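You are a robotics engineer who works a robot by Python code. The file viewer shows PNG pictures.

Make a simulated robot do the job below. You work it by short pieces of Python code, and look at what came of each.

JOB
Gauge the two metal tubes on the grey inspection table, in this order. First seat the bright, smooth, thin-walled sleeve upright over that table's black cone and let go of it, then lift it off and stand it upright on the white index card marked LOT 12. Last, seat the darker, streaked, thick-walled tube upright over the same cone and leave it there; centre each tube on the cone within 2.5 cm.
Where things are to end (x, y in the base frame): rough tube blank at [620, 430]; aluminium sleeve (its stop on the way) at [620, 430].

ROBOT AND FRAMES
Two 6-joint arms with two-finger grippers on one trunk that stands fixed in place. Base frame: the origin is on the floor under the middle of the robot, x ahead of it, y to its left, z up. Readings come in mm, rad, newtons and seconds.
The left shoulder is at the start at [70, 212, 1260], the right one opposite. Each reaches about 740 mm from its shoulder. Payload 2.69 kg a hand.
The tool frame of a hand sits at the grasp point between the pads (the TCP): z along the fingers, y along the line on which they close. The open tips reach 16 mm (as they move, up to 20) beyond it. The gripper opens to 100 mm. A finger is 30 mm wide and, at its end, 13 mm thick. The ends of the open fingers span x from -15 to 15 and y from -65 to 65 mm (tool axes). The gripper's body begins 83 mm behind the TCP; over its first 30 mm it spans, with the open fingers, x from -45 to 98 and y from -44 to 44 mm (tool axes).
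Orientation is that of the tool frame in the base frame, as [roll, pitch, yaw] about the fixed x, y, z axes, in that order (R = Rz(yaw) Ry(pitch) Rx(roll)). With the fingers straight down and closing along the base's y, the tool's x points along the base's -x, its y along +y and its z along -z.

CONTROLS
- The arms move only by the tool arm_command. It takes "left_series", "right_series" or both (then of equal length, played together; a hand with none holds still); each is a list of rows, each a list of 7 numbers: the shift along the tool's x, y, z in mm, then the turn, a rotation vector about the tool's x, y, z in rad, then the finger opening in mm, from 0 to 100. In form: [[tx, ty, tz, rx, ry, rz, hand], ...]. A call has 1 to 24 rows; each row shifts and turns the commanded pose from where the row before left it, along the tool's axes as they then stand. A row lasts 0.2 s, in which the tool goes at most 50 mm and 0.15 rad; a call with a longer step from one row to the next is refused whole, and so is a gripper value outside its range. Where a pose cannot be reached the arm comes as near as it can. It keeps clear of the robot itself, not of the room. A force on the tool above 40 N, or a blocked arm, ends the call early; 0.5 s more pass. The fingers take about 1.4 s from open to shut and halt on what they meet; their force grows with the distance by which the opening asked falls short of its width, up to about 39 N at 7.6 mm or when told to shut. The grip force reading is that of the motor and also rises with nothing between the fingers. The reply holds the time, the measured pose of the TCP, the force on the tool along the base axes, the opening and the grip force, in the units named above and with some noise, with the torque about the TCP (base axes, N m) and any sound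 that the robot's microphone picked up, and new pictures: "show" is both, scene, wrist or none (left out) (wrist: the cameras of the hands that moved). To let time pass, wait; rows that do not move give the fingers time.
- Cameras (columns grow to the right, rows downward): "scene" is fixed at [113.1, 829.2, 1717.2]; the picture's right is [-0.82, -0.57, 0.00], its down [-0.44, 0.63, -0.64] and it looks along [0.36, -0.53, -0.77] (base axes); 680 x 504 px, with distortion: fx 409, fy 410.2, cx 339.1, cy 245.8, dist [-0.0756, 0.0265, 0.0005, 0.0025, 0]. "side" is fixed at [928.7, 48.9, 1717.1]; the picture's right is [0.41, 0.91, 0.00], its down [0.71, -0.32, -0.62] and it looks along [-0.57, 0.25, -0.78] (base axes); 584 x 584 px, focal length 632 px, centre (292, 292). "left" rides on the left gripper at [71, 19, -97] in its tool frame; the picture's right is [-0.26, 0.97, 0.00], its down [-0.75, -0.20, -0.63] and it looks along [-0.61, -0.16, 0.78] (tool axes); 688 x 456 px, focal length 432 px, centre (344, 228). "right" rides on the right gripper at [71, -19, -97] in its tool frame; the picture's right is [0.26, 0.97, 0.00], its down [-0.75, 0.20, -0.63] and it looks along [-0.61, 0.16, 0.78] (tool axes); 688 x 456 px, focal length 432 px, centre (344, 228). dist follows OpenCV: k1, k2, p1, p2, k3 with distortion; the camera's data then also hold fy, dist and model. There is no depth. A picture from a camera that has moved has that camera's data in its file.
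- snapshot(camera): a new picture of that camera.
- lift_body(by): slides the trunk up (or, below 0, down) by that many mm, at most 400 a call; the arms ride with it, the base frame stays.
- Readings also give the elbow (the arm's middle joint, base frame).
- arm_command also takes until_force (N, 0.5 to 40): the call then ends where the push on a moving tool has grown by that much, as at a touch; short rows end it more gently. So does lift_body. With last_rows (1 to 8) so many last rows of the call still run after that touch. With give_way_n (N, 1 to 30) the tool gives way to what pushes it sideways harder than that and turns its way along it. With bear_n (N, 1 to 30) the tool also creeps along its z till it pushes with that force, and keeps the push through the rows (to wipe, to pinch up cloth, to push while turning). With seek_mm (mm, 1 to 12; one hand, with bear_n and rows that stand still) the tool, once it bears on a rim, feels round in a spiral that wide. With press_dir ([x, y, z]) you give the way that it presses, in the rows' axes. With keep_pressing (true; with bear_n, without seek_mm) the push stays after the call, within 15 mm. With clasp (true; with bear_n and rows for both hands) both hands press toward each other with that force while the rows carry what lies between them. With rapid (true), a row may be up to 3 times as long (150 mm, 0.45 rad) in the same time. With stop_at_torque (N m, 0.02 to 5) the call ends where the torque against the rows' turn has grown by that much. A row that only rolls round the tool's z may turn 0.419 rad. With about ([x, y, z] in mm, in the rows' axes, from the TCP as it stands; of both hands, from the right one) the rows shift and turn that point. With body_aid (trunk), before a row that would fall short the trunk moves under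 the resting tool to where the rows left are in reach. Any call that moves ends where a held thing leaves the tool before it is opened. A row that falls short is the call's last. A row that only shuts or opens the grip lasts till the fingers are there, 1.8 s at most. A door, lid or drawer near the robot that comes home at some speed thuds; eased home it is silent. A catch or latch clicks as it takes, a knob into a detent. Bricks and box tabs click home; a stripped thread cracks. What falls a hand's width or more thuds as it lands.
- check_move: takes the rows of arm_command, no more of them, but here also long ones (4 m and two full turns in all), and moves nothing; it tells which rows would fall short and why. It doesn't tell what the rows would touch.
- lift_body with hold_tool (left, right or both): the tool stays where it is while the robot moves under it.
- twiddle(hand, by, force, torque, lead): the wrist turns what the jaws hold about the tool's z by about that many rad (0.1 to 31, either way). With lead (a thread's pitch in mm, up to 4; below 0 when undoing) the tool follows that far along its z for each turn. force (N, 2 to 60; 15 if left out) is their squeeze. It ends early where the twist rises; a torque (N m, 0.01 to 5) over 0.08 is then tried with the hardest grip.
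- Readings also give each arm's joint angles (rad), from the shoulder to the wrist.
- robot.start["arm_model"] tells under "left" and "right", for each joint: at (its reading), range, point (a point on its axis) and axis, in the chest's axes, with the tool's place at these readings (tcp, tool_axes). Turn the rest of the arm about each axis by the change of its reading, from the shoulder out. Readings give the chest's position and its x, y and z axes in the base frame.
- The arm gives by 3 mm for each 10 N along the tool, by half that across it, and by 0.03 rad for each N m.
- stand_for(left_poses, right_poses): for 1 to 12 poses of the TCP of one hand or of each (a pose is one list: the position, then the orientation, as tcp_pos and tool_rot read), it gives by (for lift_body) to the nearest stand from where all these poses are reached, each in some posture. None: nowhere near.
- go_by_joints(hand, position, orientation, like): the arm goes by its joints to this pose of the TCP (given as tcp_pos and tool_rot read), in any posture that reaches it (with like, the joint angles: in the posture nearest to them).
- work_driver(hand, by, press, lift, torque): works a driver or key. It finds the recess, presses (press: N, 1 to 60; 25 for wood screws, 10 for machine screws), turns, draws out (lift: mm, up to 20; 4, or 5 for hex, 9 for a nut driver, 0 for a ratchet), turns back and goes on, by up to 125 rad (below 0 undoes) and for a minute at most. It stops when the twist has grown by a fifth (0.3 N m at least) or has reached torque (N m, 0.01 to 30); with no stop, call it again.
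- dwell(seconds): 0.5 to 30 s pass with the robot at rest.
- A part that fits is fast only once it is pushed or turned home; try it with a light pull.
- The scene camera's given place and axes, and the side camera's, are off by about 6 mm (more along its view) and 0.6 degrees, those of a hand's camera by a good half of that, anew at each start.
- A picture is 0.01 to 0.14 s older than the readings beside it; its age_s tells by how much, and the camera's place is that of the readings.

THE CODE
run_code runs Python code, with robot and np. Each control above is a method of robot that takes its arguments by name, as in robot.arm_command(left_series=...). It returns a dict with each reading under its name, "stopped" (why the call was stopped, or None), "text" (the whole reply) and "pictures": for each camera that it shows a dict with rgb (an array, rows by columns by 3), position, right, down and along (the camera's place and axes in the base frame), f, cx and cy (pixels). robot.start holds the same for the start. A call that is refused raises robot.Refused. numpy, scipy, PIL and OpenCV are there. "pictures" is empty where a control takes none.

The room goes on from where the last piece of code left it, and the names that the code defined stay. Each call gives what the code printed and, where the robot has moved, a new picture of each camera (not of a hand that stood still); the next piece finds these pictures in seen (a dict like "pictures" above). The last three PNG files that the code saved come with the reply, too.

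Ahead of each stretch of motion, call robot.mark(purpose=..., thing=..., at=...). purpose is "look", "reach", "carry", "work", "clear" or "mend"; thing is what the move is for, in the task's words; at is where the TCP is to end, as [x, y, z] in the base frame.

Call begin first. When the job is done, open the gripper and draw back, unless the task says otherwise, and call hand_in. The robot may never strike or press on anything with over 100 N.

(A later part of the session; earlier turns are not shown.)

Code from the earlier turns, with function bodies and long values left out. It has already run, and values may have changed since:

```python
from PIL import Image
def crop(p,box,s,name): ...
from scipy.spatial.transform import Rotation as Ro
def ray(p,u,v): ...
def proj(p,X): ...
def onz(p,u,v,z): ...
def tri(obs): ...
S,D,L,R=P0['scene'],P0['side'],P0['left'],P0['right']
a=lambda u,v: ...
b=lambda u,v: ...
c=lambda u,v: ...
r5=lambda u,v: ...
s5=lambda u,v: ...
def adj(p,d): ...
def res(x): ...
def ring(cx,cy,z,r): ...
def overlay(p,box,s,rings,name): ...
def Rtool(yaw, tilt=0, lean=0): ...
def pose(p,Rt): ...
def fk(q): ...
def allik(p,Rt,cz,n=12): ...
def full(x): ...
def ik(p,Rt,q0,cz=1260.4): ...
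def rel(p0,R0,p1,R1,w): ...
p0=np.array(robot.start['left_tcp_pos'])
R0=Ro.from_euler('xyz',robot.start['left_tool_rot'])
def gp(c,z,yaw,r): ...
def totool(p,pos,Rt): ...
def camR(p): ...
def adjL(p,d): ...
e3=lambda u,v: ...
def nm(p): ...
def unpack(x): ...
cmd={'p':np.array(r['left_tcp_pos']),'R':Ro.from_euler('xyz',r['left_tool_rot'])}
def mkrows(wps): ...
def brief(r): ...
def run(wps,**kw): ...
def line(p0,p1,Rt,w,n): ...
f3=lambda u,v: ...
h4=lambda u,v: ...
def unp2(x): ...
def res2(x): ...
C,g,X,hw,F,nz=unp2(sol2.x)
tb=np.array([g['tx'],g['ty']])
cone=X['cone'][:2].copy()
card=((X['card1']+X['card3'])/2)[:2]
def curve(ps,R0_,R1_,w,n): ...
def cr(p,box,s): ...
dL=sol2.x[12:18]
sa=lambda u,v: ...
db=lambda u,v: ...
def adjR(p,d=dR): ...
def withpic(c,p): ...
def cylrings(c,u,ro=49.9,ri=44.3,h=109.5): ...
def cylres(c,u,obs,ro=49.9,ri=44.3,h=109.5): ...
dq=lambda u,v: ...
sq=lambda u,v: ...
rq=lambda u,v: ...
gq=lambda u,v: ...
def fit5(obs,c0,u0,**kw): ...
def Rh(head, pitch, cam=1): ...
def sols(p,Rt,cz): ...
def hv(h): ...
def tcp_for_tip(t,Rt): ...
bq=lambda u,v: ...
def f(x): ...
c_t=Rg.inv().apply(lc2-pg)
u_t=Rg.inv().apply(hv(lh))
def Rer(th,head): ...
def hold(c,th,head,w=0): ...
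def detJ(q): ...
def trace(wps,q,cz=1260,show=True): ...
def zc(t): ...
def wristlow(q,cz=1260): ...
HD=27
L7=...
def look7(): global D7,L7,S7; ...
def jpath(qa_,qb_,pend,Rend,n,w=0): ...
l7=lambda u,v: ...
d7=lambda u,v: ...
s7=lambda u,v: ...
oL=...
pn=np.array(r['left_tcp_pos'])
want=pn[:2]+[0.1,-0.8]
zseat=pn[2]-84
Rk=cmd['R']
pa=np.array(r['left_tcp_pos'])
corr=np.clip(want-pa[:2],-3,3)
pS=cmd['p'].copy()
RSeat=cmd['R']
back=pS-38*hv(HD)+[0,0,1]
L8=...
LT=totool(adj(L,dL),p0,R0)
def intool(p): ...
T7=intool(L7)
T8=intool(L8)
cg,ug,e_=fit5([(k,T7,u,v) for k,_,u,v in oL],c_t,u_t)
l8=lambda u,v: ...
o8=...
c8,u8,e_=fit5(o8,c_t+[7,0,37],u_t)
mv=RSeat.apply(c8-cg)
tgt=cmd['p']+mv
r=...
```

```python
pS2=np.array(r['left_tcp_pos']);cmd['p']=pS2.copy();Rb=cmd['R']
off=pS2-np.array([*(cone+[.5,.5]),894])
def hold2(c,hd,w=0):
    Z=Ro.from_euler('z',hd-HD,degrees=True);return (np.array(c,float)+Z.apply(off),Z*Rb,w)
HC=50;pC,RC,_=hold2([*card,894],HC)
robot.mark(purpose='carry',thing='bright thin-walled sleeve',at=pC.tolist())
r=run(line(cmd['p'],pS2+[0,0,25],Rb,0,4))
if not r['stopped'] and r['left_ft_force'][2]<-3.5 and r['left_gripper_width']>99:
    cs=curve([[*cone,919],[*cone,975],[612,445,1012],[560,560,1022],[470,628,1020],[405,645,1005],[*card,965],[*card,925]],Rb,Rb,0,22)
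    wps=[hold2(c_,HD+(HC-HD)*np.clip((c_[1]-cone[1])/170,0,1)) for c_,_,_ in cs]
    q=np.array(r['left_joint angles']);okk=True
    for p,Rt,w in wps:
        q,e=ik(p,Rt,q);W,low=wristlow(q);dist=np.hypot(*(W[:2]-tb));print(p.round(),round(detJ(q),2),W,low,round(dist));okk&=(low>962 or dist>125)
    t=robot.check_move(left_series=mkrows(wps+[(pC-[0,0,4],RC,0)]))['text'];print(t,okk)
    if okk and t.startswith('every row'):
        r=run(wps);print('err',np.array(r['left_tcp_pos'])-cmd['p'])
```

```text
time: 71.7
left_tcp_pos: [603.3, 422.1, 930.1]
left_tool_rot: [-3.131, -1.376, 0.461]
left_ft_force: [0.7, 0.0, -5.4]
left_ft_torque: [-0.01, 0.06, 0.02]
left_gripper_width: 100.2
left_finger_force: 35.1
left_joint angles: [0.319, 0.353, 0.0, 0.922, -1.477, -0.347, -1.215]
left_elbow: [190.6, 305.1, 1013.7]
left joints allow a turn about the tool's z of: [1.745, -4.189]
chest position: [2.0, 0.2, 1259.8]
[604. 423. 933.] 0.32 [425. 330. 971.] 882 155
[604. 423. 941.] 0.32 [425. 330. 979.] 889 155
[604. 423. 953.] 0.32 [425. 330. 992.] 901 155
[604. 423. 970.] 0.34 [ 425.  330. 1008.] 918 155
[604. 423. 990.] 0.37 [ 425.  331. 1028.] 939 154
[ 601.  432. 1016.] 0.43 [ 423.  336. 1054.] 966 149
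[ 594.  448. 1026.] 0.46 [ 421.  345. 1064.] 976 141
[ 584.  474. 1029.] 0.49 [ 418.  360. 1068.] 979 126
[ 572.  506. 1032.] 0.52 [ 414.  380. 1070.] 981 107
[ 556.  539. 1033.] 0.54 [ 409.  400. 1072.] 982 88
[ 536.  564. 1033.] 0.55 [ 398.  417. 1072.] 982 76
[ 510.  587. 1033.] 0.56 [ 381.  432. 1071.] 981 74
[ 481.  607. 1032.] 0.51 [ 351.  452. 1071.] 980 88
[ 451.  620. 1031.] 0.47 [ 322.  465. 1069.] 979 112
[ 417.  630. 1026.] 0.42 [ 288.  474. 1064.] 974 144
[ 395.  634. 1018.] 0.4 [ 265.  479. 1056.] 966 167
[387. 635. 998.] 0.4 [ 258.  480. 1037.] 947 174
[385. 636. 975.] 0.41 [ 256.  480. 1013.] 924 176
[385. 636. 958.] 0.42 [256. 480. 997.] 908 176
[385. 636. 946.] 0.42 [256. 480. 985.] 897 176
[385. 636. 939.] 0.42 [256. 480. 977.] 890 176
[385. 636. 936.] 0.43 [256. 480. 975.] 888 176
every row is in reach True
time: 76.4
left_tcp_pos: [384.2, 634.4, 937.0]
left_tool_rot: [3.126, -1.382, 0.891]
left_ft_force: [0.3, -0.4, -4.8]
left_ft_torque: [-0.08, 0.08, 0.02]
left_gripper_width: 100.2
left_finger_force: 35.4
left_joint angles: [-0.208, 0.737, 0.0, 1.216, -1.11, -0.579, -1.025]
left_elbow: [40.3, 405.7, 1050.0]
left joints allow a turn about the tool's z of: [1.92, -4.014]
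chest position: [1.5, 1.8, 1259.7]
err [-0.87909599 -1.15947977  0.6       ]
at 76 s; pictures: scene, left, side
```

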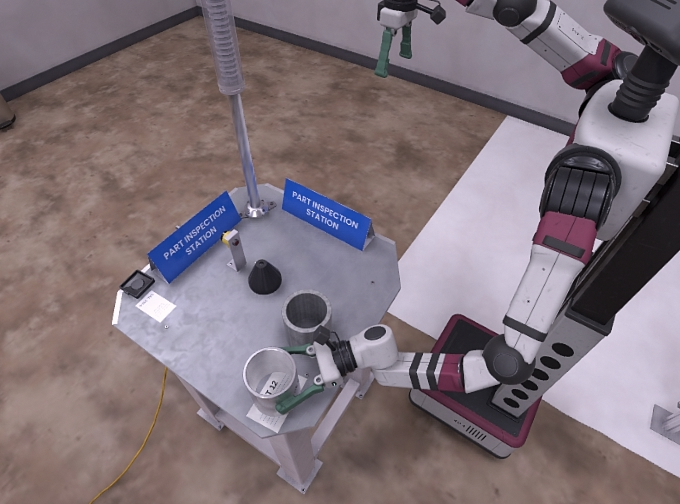

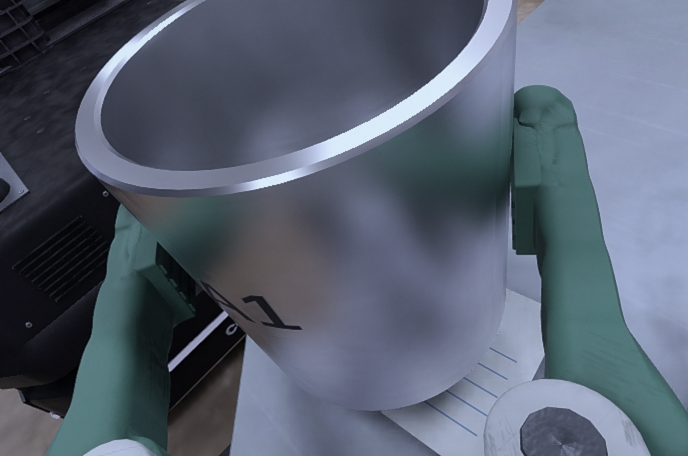

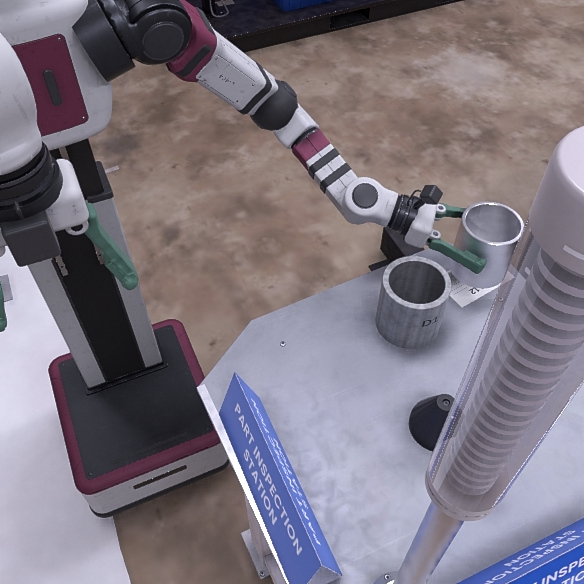

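```python
print('top centre',tri([(C['S'],269.5,372.5),(C['D'],492.5,223)]),card)
st=cmd['p'].copy()
robot.mark(purpose='carry',thing='bright thin-walled sleeve',at=pC.tolist())
r=run([(st+[0.4*i/11,0.6*i/11,-38*i/11],RC,0) for i in range(1,12)],until_force=6)
overlay(withpic(C['S'],robot.snapshot(camera='scene')['pictures']['scene']),(230,335,330,445),9,cylrings(np.array([*card,894.]),np.array([0,0,1.])),'a.png')
```

```text
top centre (array([394.4, 647. , 976.6]), [np.float64(0.4), np.float64(0.4)]) [396.61834948 645.94208282]
time: 79.2
left_tcp_pos: [383.6, 634.8, 907.5]
left_tool_rot: [-3.128, -1.389, 0.863]
left_ft_force: [0.8, -0.2, -1.5]
left_ft_torque: [-0.09, 0.06, 0.0]
left_gripper_width: 100.2
left_finger_force: 35.2
left_joint angles: [-0.159, 0.702, 0.0, 1.047, -1.346, -0.543, -0.801]
left_elbow: [50.9, 398.8, 1038.7]
left joints allow a turn about the tool's z of: [2.094, -3.84]
chest position: [0.5, 1.1, 1261.1]
stopped in row 11 (left hand): the force on the tool changed by as much as was asked; the commanded pose now lies on the row's line, as far along as the tool got
at 79 s; pictures: scene, left, side, a.png
```

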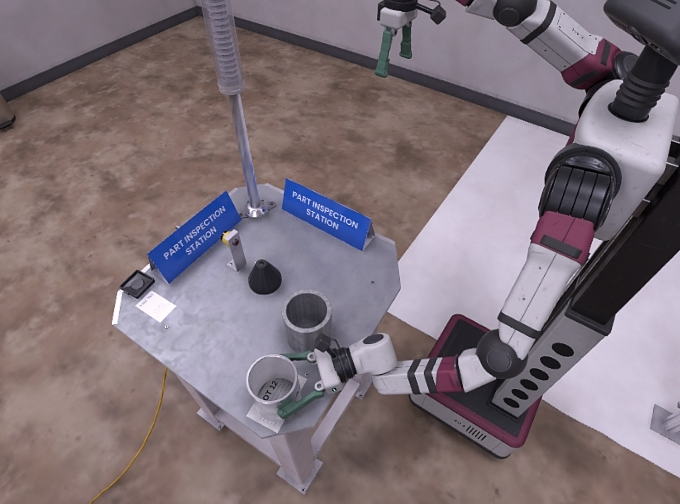

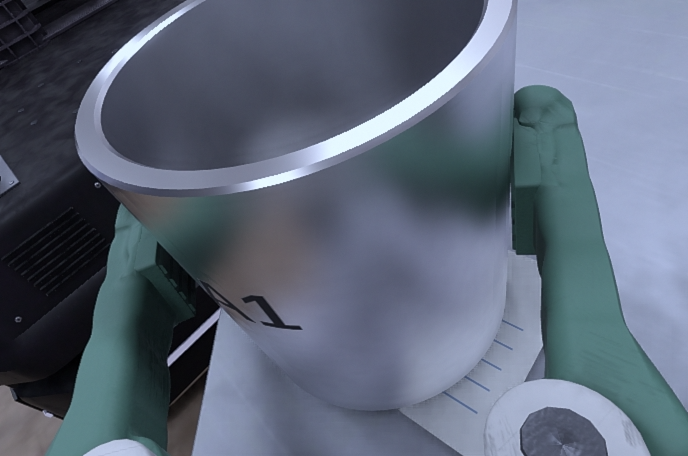

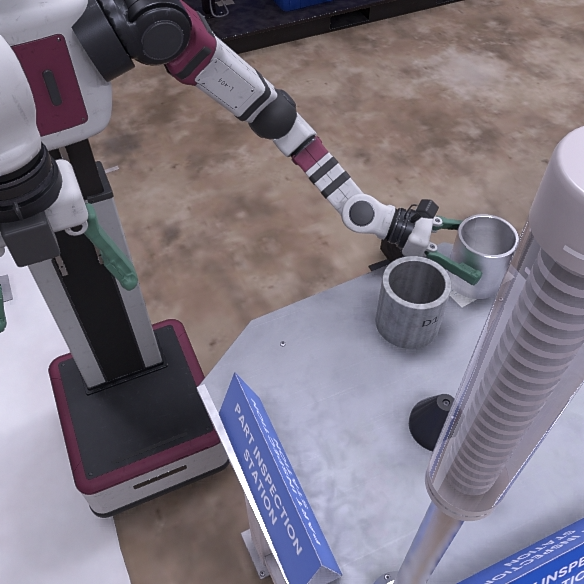

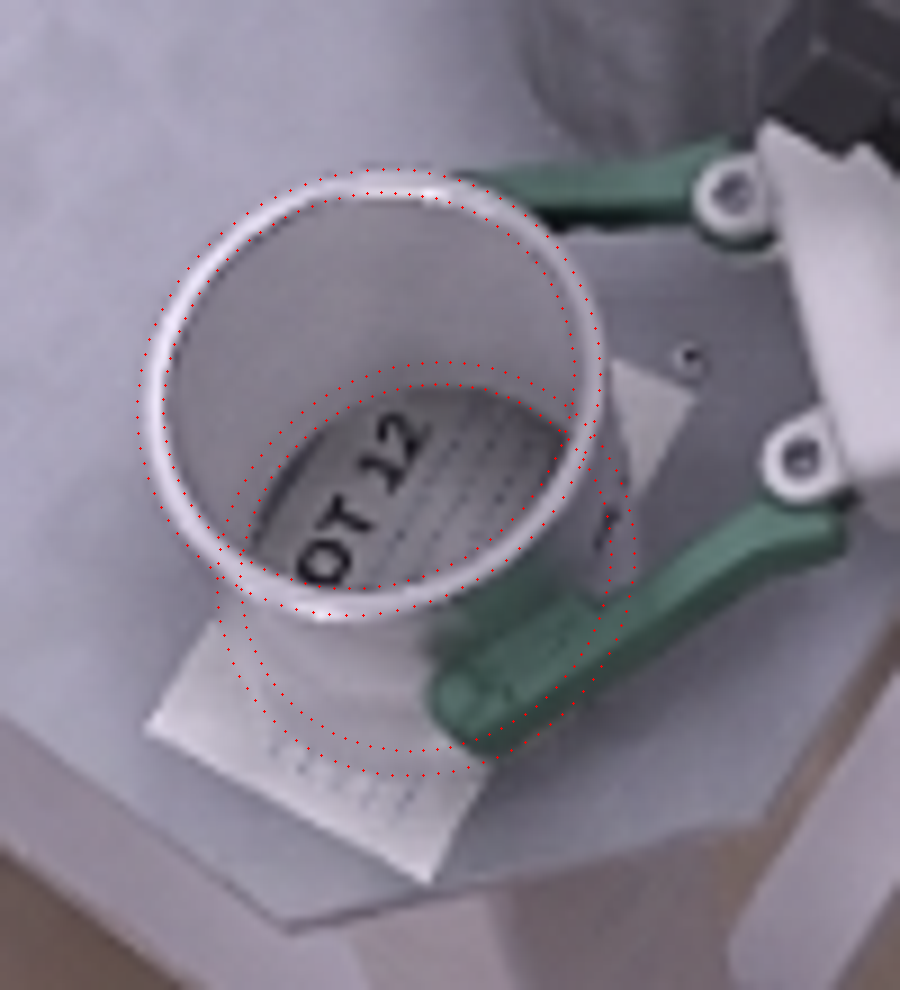

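```python
pK=cmd['p'].copy();RK=cmd['R'];bk=pK-30*hv(HC);upK=pK-36*hv(HC)+[0,0,95]
robot.mark(purpose='clear',thing='bright thin-walled sleeve',at=upK.tolist())
r=run([(pK-[0,0,.5],RK,100)]*3)
if r['left_finger_force']<6:
    r=run(curve([cmd['p'],pK-14*hv(HC),bk+[0,0,6],pK-36*hv(HC)+[0,0,40],upK],RK,RK,100,9))
HT=12;LT_=15.5;RB=Rh(HT,90-LT_,1)
def gb(c,z,rr=52.5): return np.array([*(np.array(c)-rr*hv(HT)[:2]),z])
preB=gb(tb,982)
wB=curve([cmd['p'],[362,585,1022],[372,520,1022],[379,480,1003],preB],cmd['R'],RB,32,19)
print(max(np.linalg.norm(x[3:6]) for x in mkrows(wB)))
rest=[(gb(tb,917),RB,32),(gb([520,455],930),RB,0),(gb([525,455],1010),RB,0),(gb(cone,1010),RB,0),(gb(cone,912),RB,0)]
trace(wB+rest,np.array(r['left_joint angles']))
print('lowest',[round(min((p+Rt.apply(v))[2] for v in([-15,62,14],[-15,-62,14],[15,62,14],[15,-62,14],[-45,44,-83],[-45,-44,-83]))) for p,Rt,w in wB])
print(robot.check_move(left_series=mkrows(wB+rest))['text'])
```

```text
time: 80.6
left_tcp_pos: [384.0, 633.4, 905.5]
left_tool_rot: [-3.116, -1.38, 0.85]
left_ft_force: [-0.8, -0.7, -0.4]
left_mean force: [0.17, -0.43, 0.32]
left_ft_torque: [0.0, -0.01, 0.02]
left_gripper_width: 100.2
left_finger_force: 0.0
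left_joint angles: [-0.155, 0.7, 0.0, 1.042, -1.335, -0.534, -0.813]
left_elbow: [54.3, 398.8, 1038.7]
left joints allow a turn about the tool's z of: [2.094, -3.84]
chest position: [0.2, 1.0, 1259.6]
time: 82.7
left_tcp_pos: [362.6, 607.5, 1002.8]
left_tool_rot: [-3.118, -1.381, 0.854]
left_ft_force: [0.1, 0.5, -0.7]
left_ft_torque: [-0.02, -0.01, -0.04]
left_gripper_width: 100.2
left_finger_force: 0.1
left_joint angles: [-0.374, 0.829, 0.0, 1.656, -0.764, -0.808, -1.342]
left_elbow: [-2.9, 423.9, 1075.4]
left joints allow a turn about the tool's z of: [1.571, -4.363]
chest position: [0.4, 1.3, 1259.6]
0.1261635167050725
[ 360.  606. 1003.] [-0.38  0.83  1.67 -0.76 -0.82 -1.34] 0.0 det 0.4
[ 361.  604. 1006.] [-0.38  0.83  1.71 -0.7  -0.85 -1.38] 0.0 det 0.395
[ 361.  600. 1011.] [-0.37  0.85  1.77 -0.6  -0.91 -1.43] 0.0 det 0.387
[ 361.  595. 1017.] [-0.37  0.87  1.85 -0.48 -1.   -1.48] 0.0 det 0.374
[ 362.  588. 1022.] [-0.35  0.9   1.93 -0.36 -1.1  -1.51] 0.0 det 0.358
[ 363.  579. 1022.] [-0.33  0.91  2.   -0.23 -1.21 -1.52] 0.0 det 0.344
[ 364.  568. 1022.] [-0.29  0.94  2.06 -0.11 -1.32 -1.51] 0.0 det 0.324
[ 366.  555. 1022.] [-0.25  0.96  2.11  0.03 -1.43 -1.47] 0.0 det 0.299
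[ 368.  541. 1022.] [-0.21  1.    2.16  0.17 -1.52 -1.4 ] 0.0 det 0.272
[ 371.  527. 1022.] [-0.17  1.05  2.19  0.32 -1.59 -1.3 ] 0.0 det 0.246
[ 373.  515. 1022.] [-0.15  1.11  2.2   0.49 -1.62 -1.19] 0.0 det 0.225
[ 375.  501. 1018.] [-0.12  1.15  2.21  0.62 -1.62 -1.1 ] 0.0 det 0.221
[ 377.  490. 1012.] [-0.1   1.17  2.19  0.74 -1.61 -1.03] 0.0 det 0.229
[ 379.  482. 1006.] [-0.09  1.19  2.17  0.84 -1.57 -0.98] 0.0 det 0.242
[ 379.  478. 1000.] [-0.09  1.22  2.14  0.93 -1.52 -0.94] 0.0 det 0.257
[380. 476. 993.] [-0.09  1.23  2.1   0.99 -1.48 -0.93] 0.0 det 0.275
[380. 475. 987.] [-0.09  1.23  2.08  1.03 -1.45 -0.93] 0.0 det 0.291
[381. 474. 983.] [-0.09  1.23  2.06  1.06 -1.43 -0.93] 0.0 det 0.302
[381. 474. 982.] [-0.09  1.23  2.05  1.07 -1.43 -0.93] 0.0 det 0.305
[381. 474. 917.] [-0.07  0.95  1.92  0.84 -1.47 -1.1 ] 0.0 det 0.474
[469. 444. 930.] [ 0.3   0.7   1.66  0.64 -1.67 -1.23] 0.0 det 0.67
[ 474.  444. 1010.] [ 0.39  0.86  1.78  0.82 -1.84 -1.11] 0.0 det 0.529
[ 568.  417. 1010.] [ 0.76  0.6   1.26  0.51 -1.78 -1.33] 0.0 det 0.753
[568. 417. 912.] [ 0.69  0.5   1.03  0.41 -1.48 -1.42] 0.0 det 0.755
lowest [975, 979, 986, 994, 995, 993, 990, 987, 985, 984, 983, 980, 975, 970, 966, 960, 956, 953, 952]
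every row is in reach
at 83 s; pictures: scene, left, side
```

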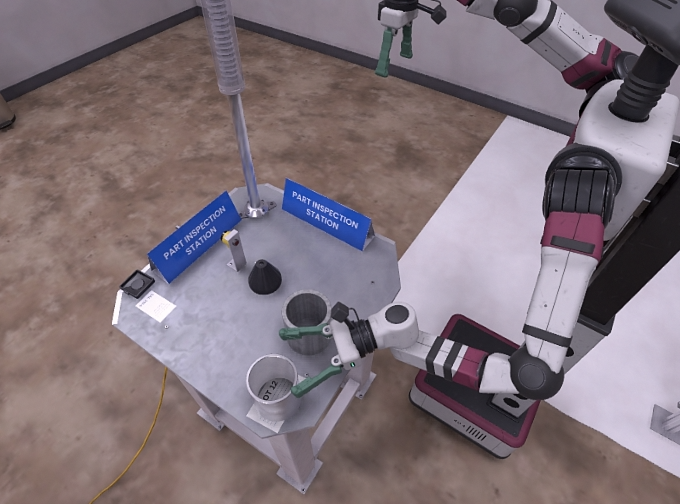

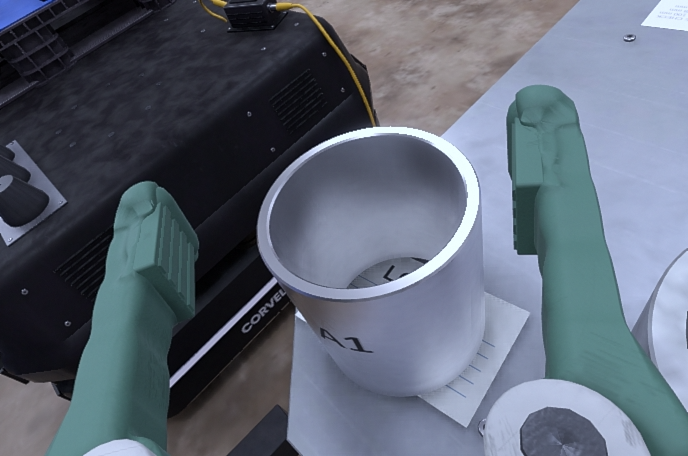

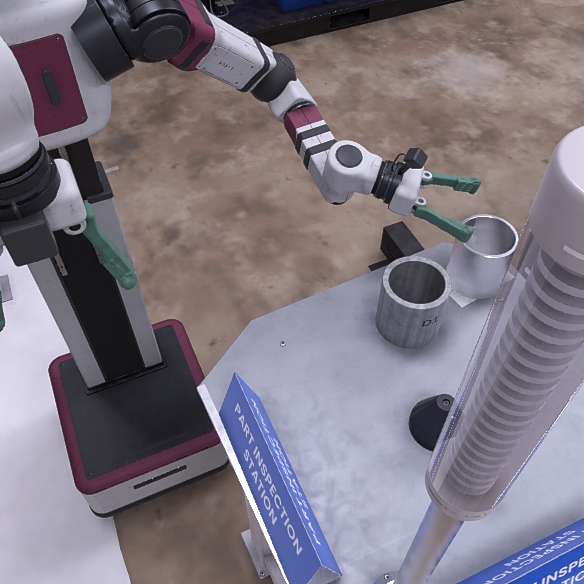

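```python
robot.mark(purpose='reach',thing='darker thick-walled tube',at=gb(tb,917).tolist())
r=run(wB);print('err',np.array(r['left_tcp_pos'])-cmd['p'],(Ro.from_euler('xyz',r['left_tool_rot'])*cmd['R'].inv()).as_rotvec())
TK=dict(ro=54,ri=43.9,h=109.5)
L10=adjL(robot.snapshot(camera='left')['pictures']['left'],dL)
overlay(L10,(200,0,688,400),3,cylrings(np.array([*tb,893.7]),np.array([0,0,1.]),**TK),'a.png')
```

```text
time: 86.7
left_tcp_pos: [383.3, 475.0, 981.8]
left_tool_rot: [2.877, 0.0, 1.78]
left_ft_force: [0.6, 0.5, 0.6]
left_ft_torque: [0.02, -0.04, 0.0]
left_gripper_width: 32.8
left_finger_force: 0.0
left_joint angles: [-0.079, 1.218, 0.0, 2.042, 1.066, -1.445, -0.939]
left_elbow: [80.7, 481.9, 1162.1]
left joints allow a turn about the tool's z of: [1.92, -3.84]
chest position: [0.4, 1.5, 1259.6]
err [ 2.61224057  0.7857641  -0.2       ] [-0.00123293  0.00580387 -0.00023584]
at 87 s; pictures: scene, left, side, a.png
```

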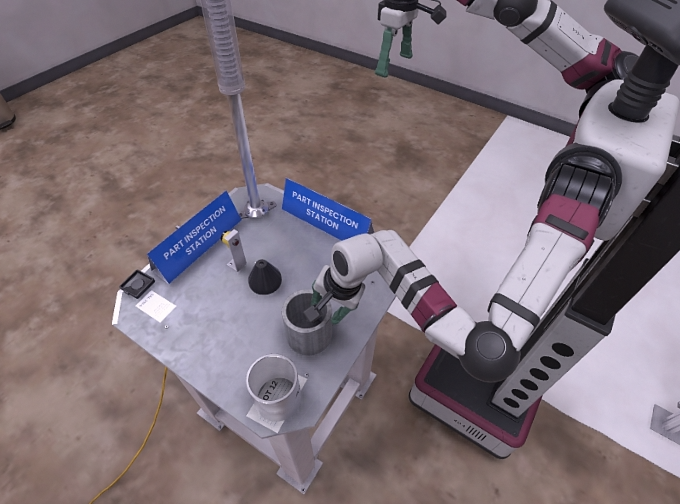

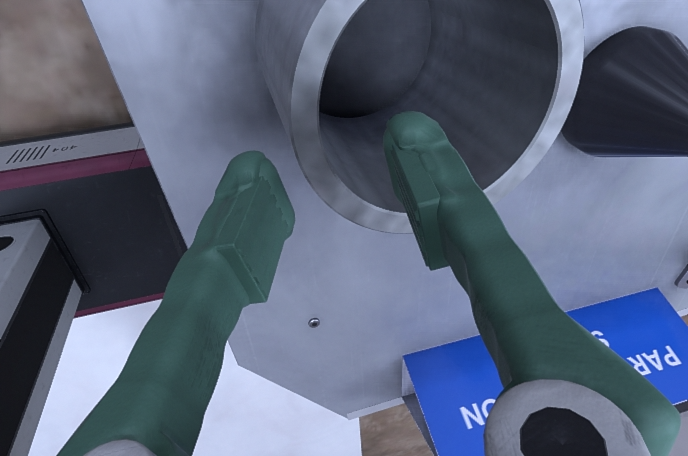

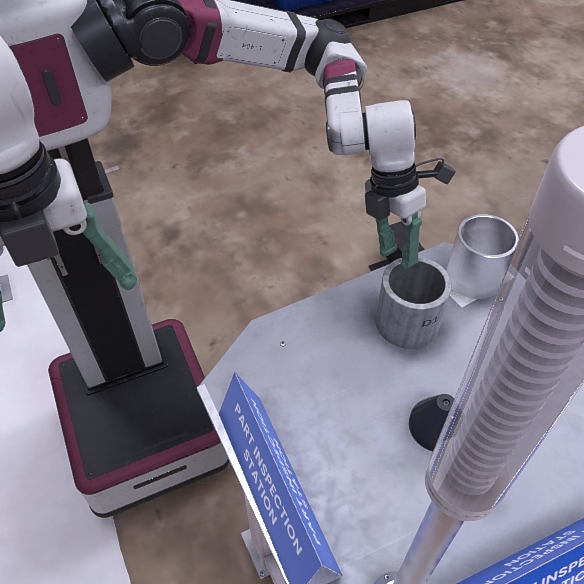

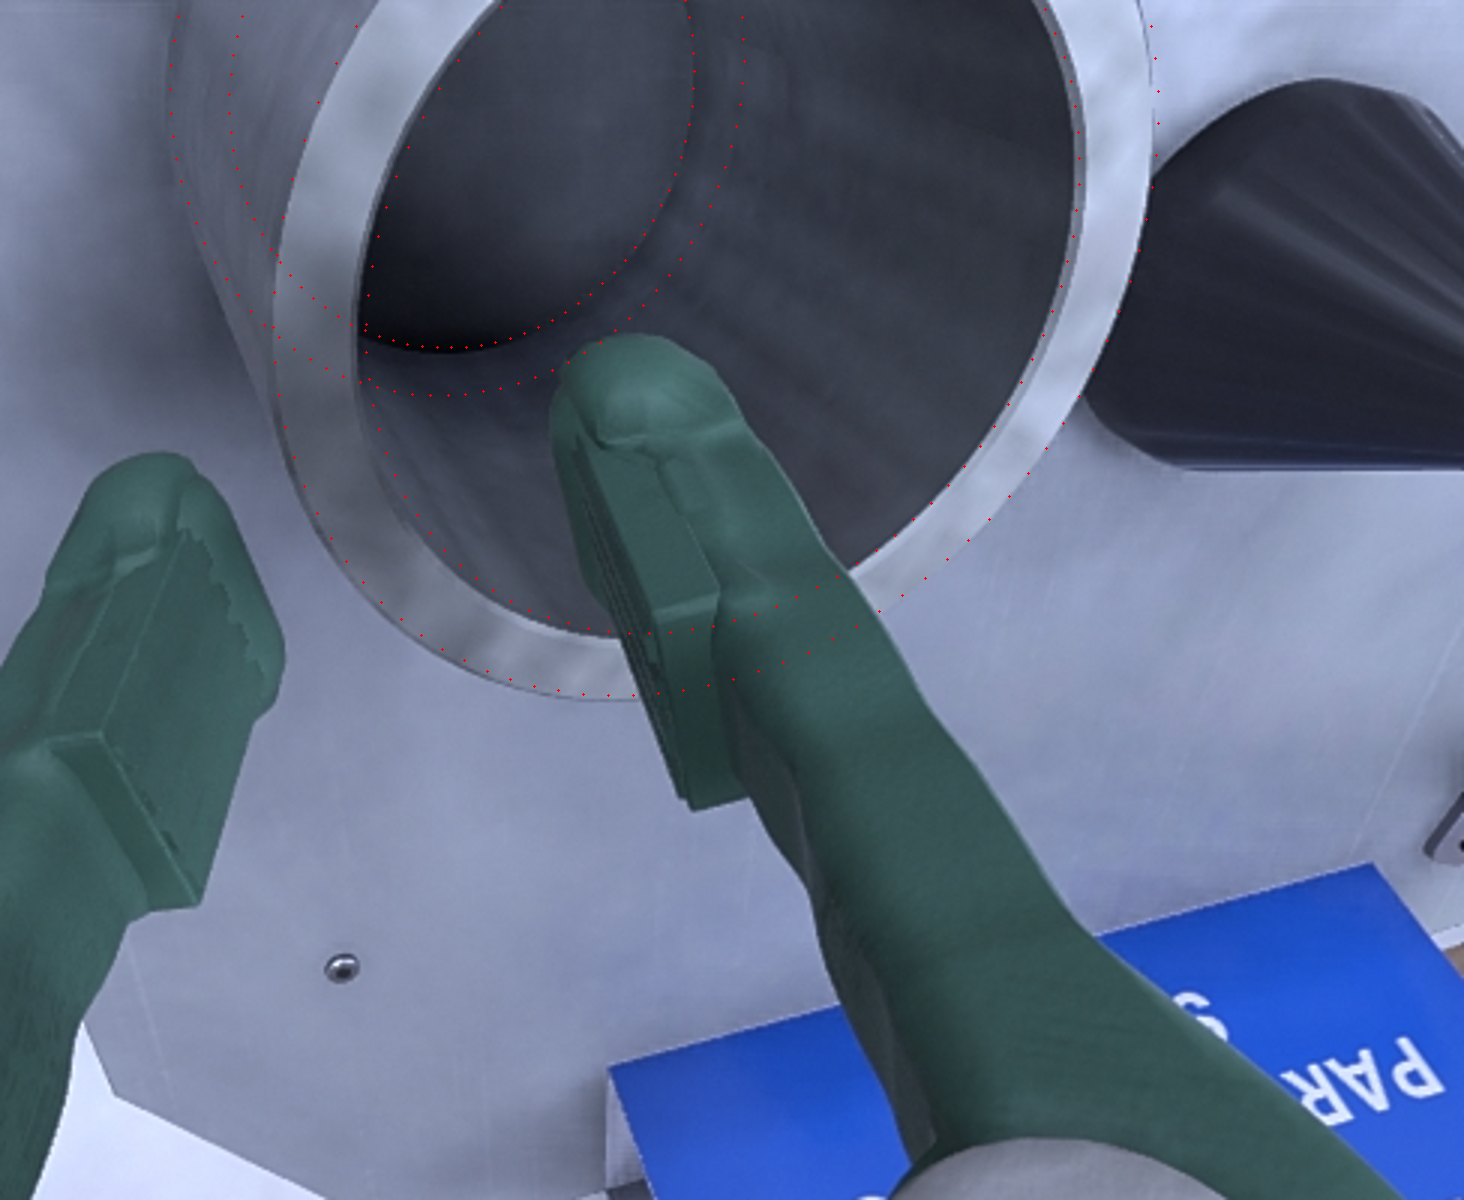

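```python
cmd['p']=cmd['p']+[2.2,.7,0]
GB=gb(tb,916.5)
robot.mark(purpose='reach',thing='darker thick-walled tube',at=GB.tolist())
r=run(line(cmd['p'],GB,RB,32,6))
if not r['stopped'] and np.linalg.norm(r['left_ft_force'])<4:
    r=run([(GB,RB,0)],show='wrist');M0=r['pictures']['left']
    robot.mark(purpose='carry',thing='darker thick-walled tube',at=gb(cone,916.5).tolist())
    r=run(line(GB,GB+[0,0,10],RB,0,4),show='wrist');M1=r['pictures']['left']
    rd=robot.dwell(seconds=1.5);print(rd['left_ft_force'],rd.get('left_mean force'),rd['left_ft_torque'],rd['left_gripper_width'])
    M2=robot.snapshot(camera='left')['pictures']['left']
    Image.fromarray(np.vstack([np.hstack([M0['rgb'],M1['rgb']]),np.hstack([M2['rgb'],np.clip(np.abs(M2['rgb'].astype(int)-M1['rgb'])*4,0,255).astype('uint8')])])).save('a.png',compress_level=1)
```

```text
time: 88.2
left_tcp_pos: [379.3, 473.6, 915.8]
left_tool_rot: [2.879, 0.002, 1.778]
left_ft_force: [0.2, -0.2, 0.6]
left_ft_torque: [0.02, 0.03, -0.05]
left_gripper_width: 32.8
left_finger_force: 0.1
left_joint angles: [-0.072, 0.949, 0.0, 1.916, 0.843, -1.468, -1.103]
left_elbow: [79.3, 446.8, 1091.7]
left joints allow a turn about the tool's z of: [1.745, -4.014]
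chest position: [0.4, 1.4, 1259.6]
time: 90.0
left_tcp_pos: [379.2, 473.7, 915.4]
left_tool_rot: [2.892, 0.002, 1.779]
left_ft_force: [-0.1, 0.5, 0.8]
left_mean force: [-0.33, 0.03, -0.19]
left_ft_torque: [-0.08, 0.49, -0.07]
left_gripper_width: 11.6
left_finger_force: 38.9
left_joint angles: [-0.059, 0.948, 0.0, 1.909, 0.85, -1.487, -1.108]
left_elbow: [82.8, 448.7, 1089.5]
left joints allow a turn about the tool's z of: [1.92, -4.014]
chest position: [0.9, 1.5, 1259.0]
time: 91.4
left_tcp_pos: [380.4, 475.4, 924.7]
left_tool_rot: [2.891, 0.008, 1.779]
left_ft_force: [0.0, -0.4, -8.8]
left_ft_torque: [-0.11, 0.45, 0.01]
left_gripper_width: 11.6
left_finger_force: 38.9
left_joint angles: [-0.065, 0.99, 0.0, 1.937, 0.887, -1.484, -1.077]
left_elbow: [84.3, 454.6, 1098.8]
left joints allow a turn about the tool's z of: [1.92, -4.014]
chest position: [1.9, 2.7, 1261.0]
[1.0, 0.1, -8.4] [0.0, -0.04, -8.99] [-0.11, 0.43, 0.04] 11.6
at 93 s; pictures: scene, left, side, a.png
```

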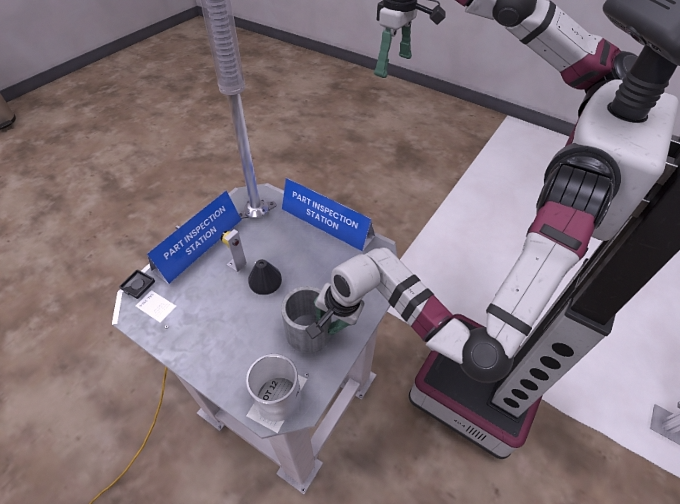

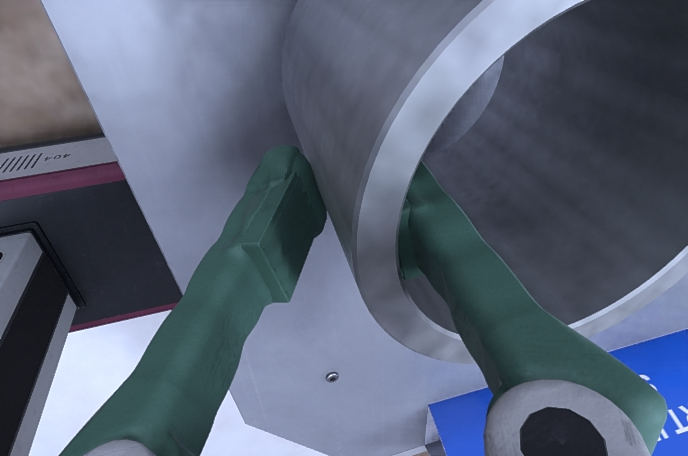

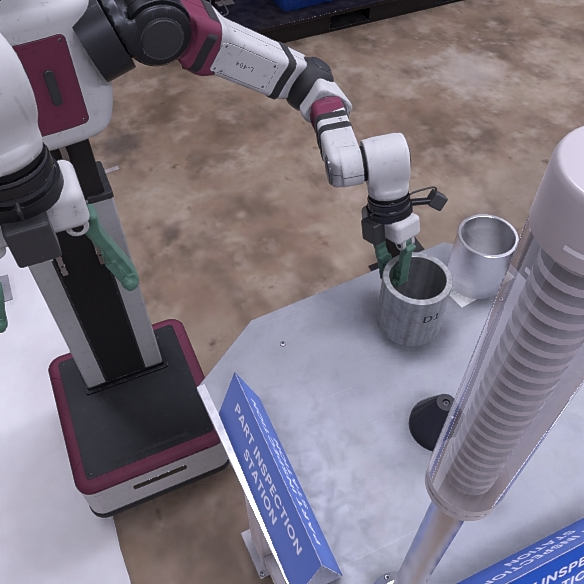

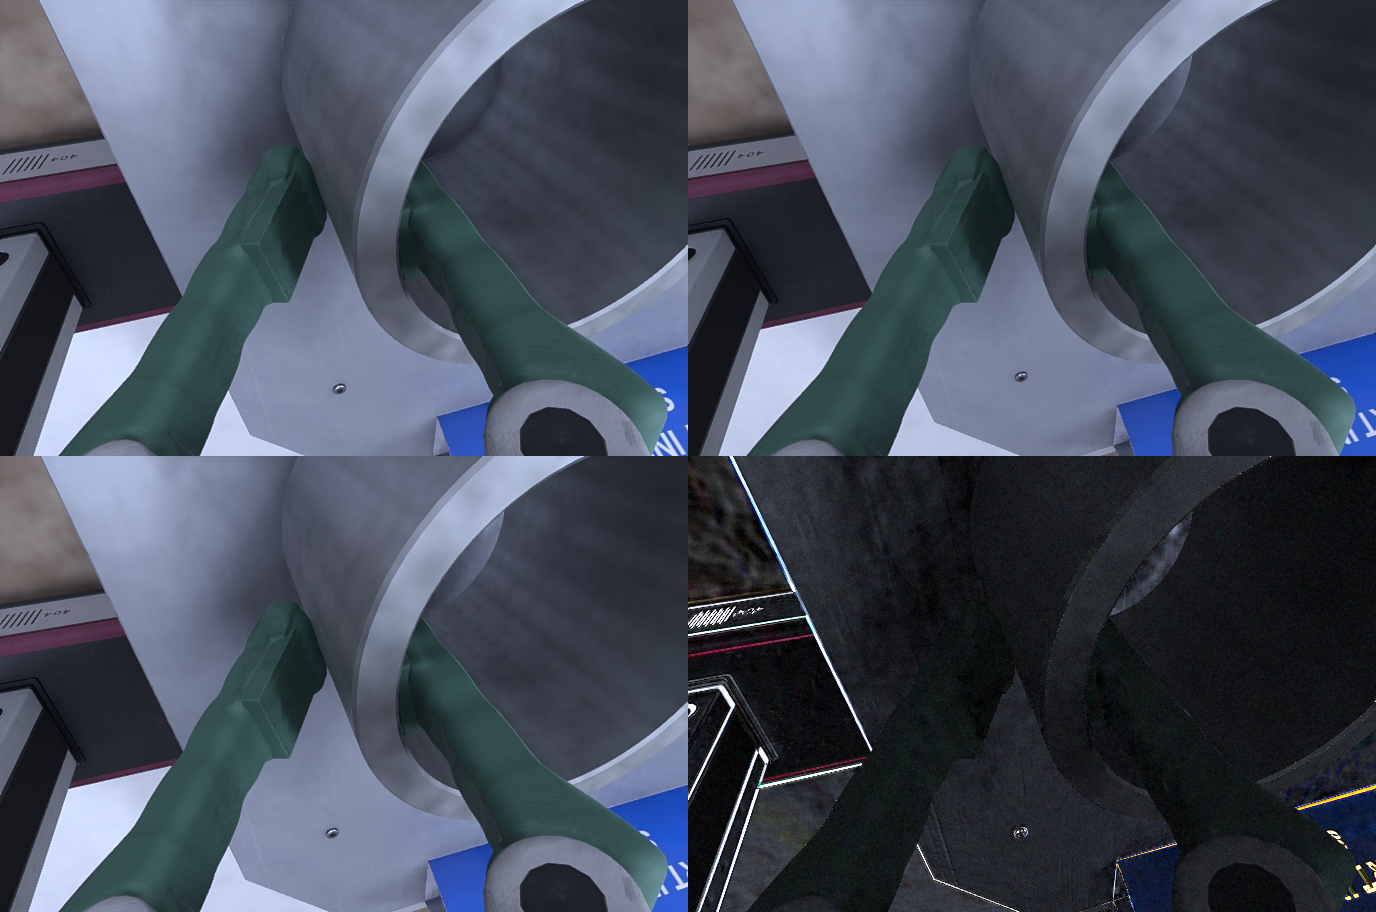

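```python
Rn=Ro.from_euler('xyz',rd['left_tool_rot']);pn=np.array(rd['left_tcp_pos']);print(pn,rd['left_tool_rot'])
ct0=Rn.inv().apply(np.array([*tb,903])-pn);ut0=Rn.inv().apply([0,0,1.])
overlay(intool(M2),(240,0,688,400),3,cylrings(ct0,ut0,**TK),'a.png')
```

```text
[380.3 474.9 924.9] [2.878, 0.008, 1.777]
at 93 s; pictures: a.png
```

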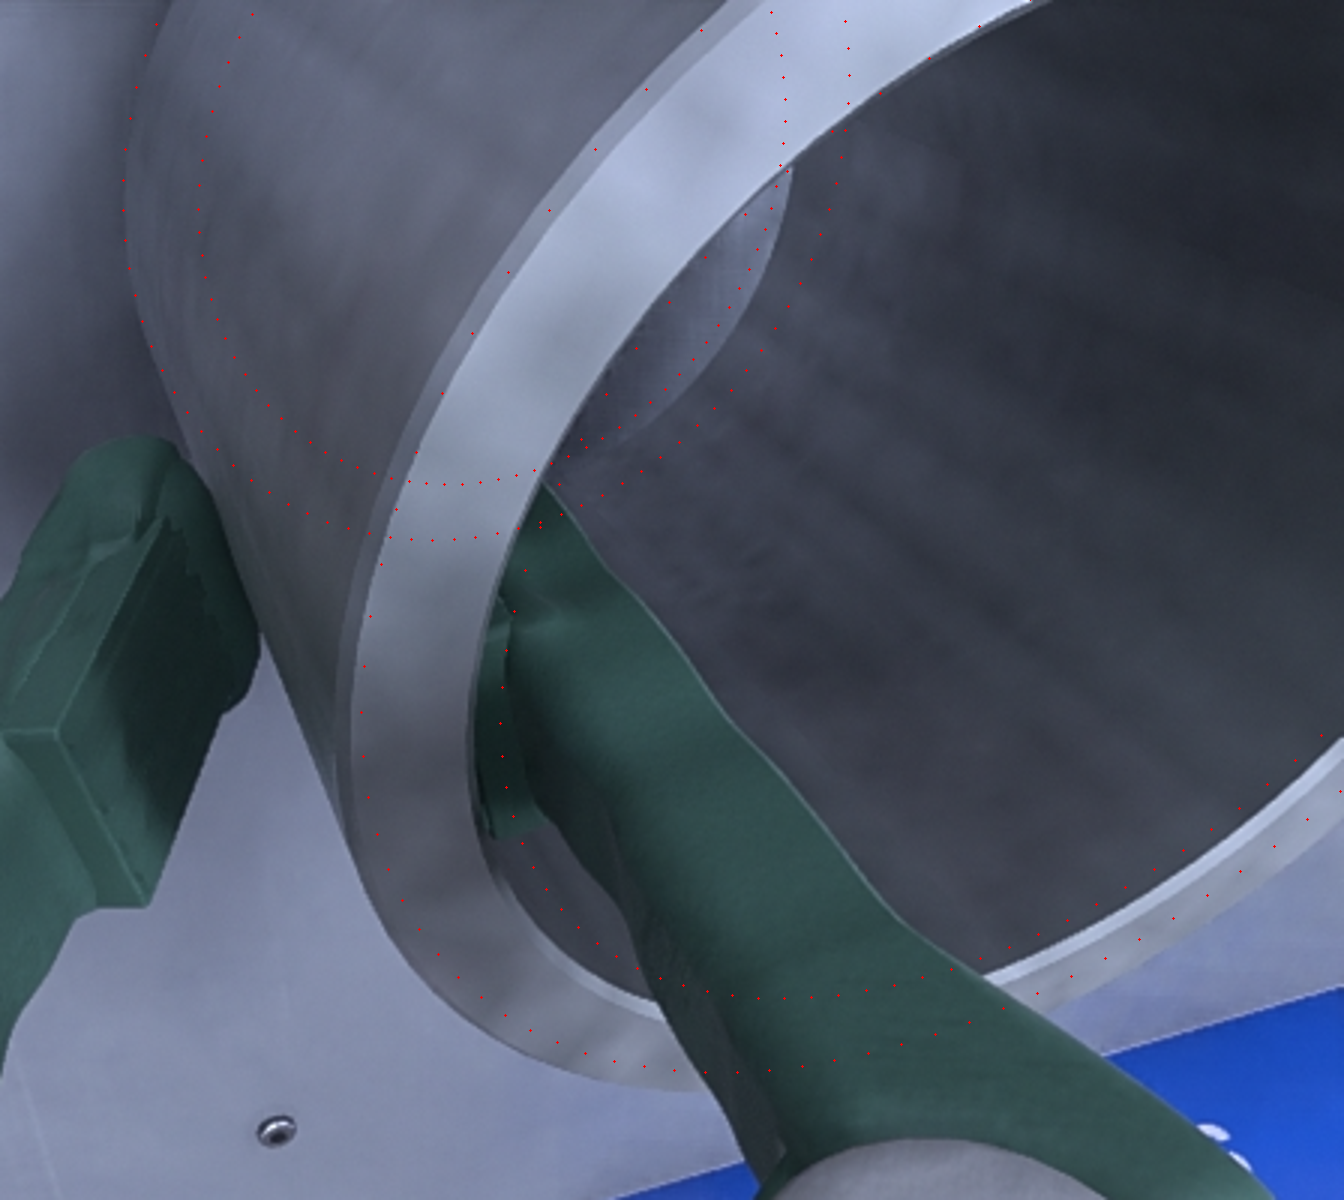

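```python
TM=intool(M2);m=lambda u,v:(TM,240+u/3-.5,v/3-.5)
oT=[('ti',*m(1045,3)),('ti',*m(793,162)),('ti',*m(650,314)),('ti',*m(545,482)),('ti',*m(474,740)),('ti',*m(620,986)),('ti',*m(1000,970)),('ti',*m(1200,857)),('ti',*m(1338,742)),('to',*m(722,2)),('to',*m(500,268)),('to',*m(336,740)),('bo',*m(126,210)),('bo',*m(157,15)),('sil',*m(290,700)),('bi',*m(790,190)),('bi',*m(700,375))]
ct,ut,e_=fit5(oT,ct0,ut0,**TK);print(ct.round(1),ut.round(3),e_,'world',(pn+Rn.apply(ct)).round(1),Rn.apply(ut).round(3))
uw=Rn.apply(ut);fix=Ro.from_rotvec(np.cross(uw,[0,0,1]));assert np.linalg.norm(fix.as_rotvec())<.07
RB2=fix*RB;Ract=fix*Rn
dlt=cmd['p']-pn;print('cmd-actual',dlt)
def tp(c): return np.array(c,float)-Ract.apply(ct)+dlt
wps=curve([cmd['p'],tp([485,469,922]),tp([520,458,960]),tp([555,448,984]),tp([*cone,981])],RB,RB2,0,17)
t=robot.check_move(left_series=mkrows(wps+[(tp([*cone,888]),RB2,0)]))['text'];print(t)
if t.startswith('every row'):
    robot.mark(purpose='carry',thing='darker thick-walled tube',at=tp([*cone,894]).tolist())
    r=run(wps);print('err',np.array(r['left_tcp_pos'])-cmd['p'])
    L7=adjL(robot.snapshot(camera='left')['pictures']['left'],dL);D7=withpic(C['D'],robot.snapshot(camera='side')['pictures']['side']);S7=withpic(C['S'],robot.snapshot(camera='scene')['pictures']['scene'])
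    Rn=Ro.from_euler('xyz',r['left_tool_rot']);pn=np.array(r['left_tcp_pos']);print(pn+Rn.apply(ct),Rn.apply(ut))
    rg=cylrings(pn+Rn.apply(ct),Rn.apply(ut),**TK)+[ring(*cone,912.5,13.5),ring(*cone,839,43)]
    overlay(L7,(240,0,688,400),3,rg,'a.png');overlay(D7,(380,310,520,470),7,rg,'b.png');overlay(S7,(215,205,305,305),10,rg,'c.png')
```

```text
[-0.6 44.7 33. ] [-0.006  0.239 -0.971] [-0.1  0.1 -0.  -0.1  0.1 -0.1 -0.  -0.3 -0.3  0.1 -0.3 -0.1  0.   0.8
  0.1  0.2  0.8] world [431.1 484.8 904.7] [-0.022 -0.003  1.   ]
cmd-actual [ 0.38775943 -0.6857641   1.6       ]
every row is in reach
time: 97.4
left_tcp_pos: [568.0, 415.3, 1002.3]
left_tool_rot: [2.9, 0.006, 1.78]
left_ft_force: [0.2, 0.1, -8.7]
left_ft_torque: [-0.1, 0.41, 0.04]
left_gripper_width: 11.6
left_finger_force: 39.3
left_joint angles: [0.77, 0.59, 0.0, 1.229, 0.504, -1.782, -1.342]
left_elbow: [298.5, 340.5, 1120.0]
left joints allow a turn about the tool's z of: [1.571, -4.363]
chest position: [2.3, 2.5, 1260.3]
err [-1.12442228 -2.12268698 -1.60468624]
[618.30774004 425.2876806  980.9828987 ] [ 2.87368303e-04 -2.13453945e-04  9.99999936e-01]
at 97 s; pictures: scene, left, side, a.png, b.png, c.png
```

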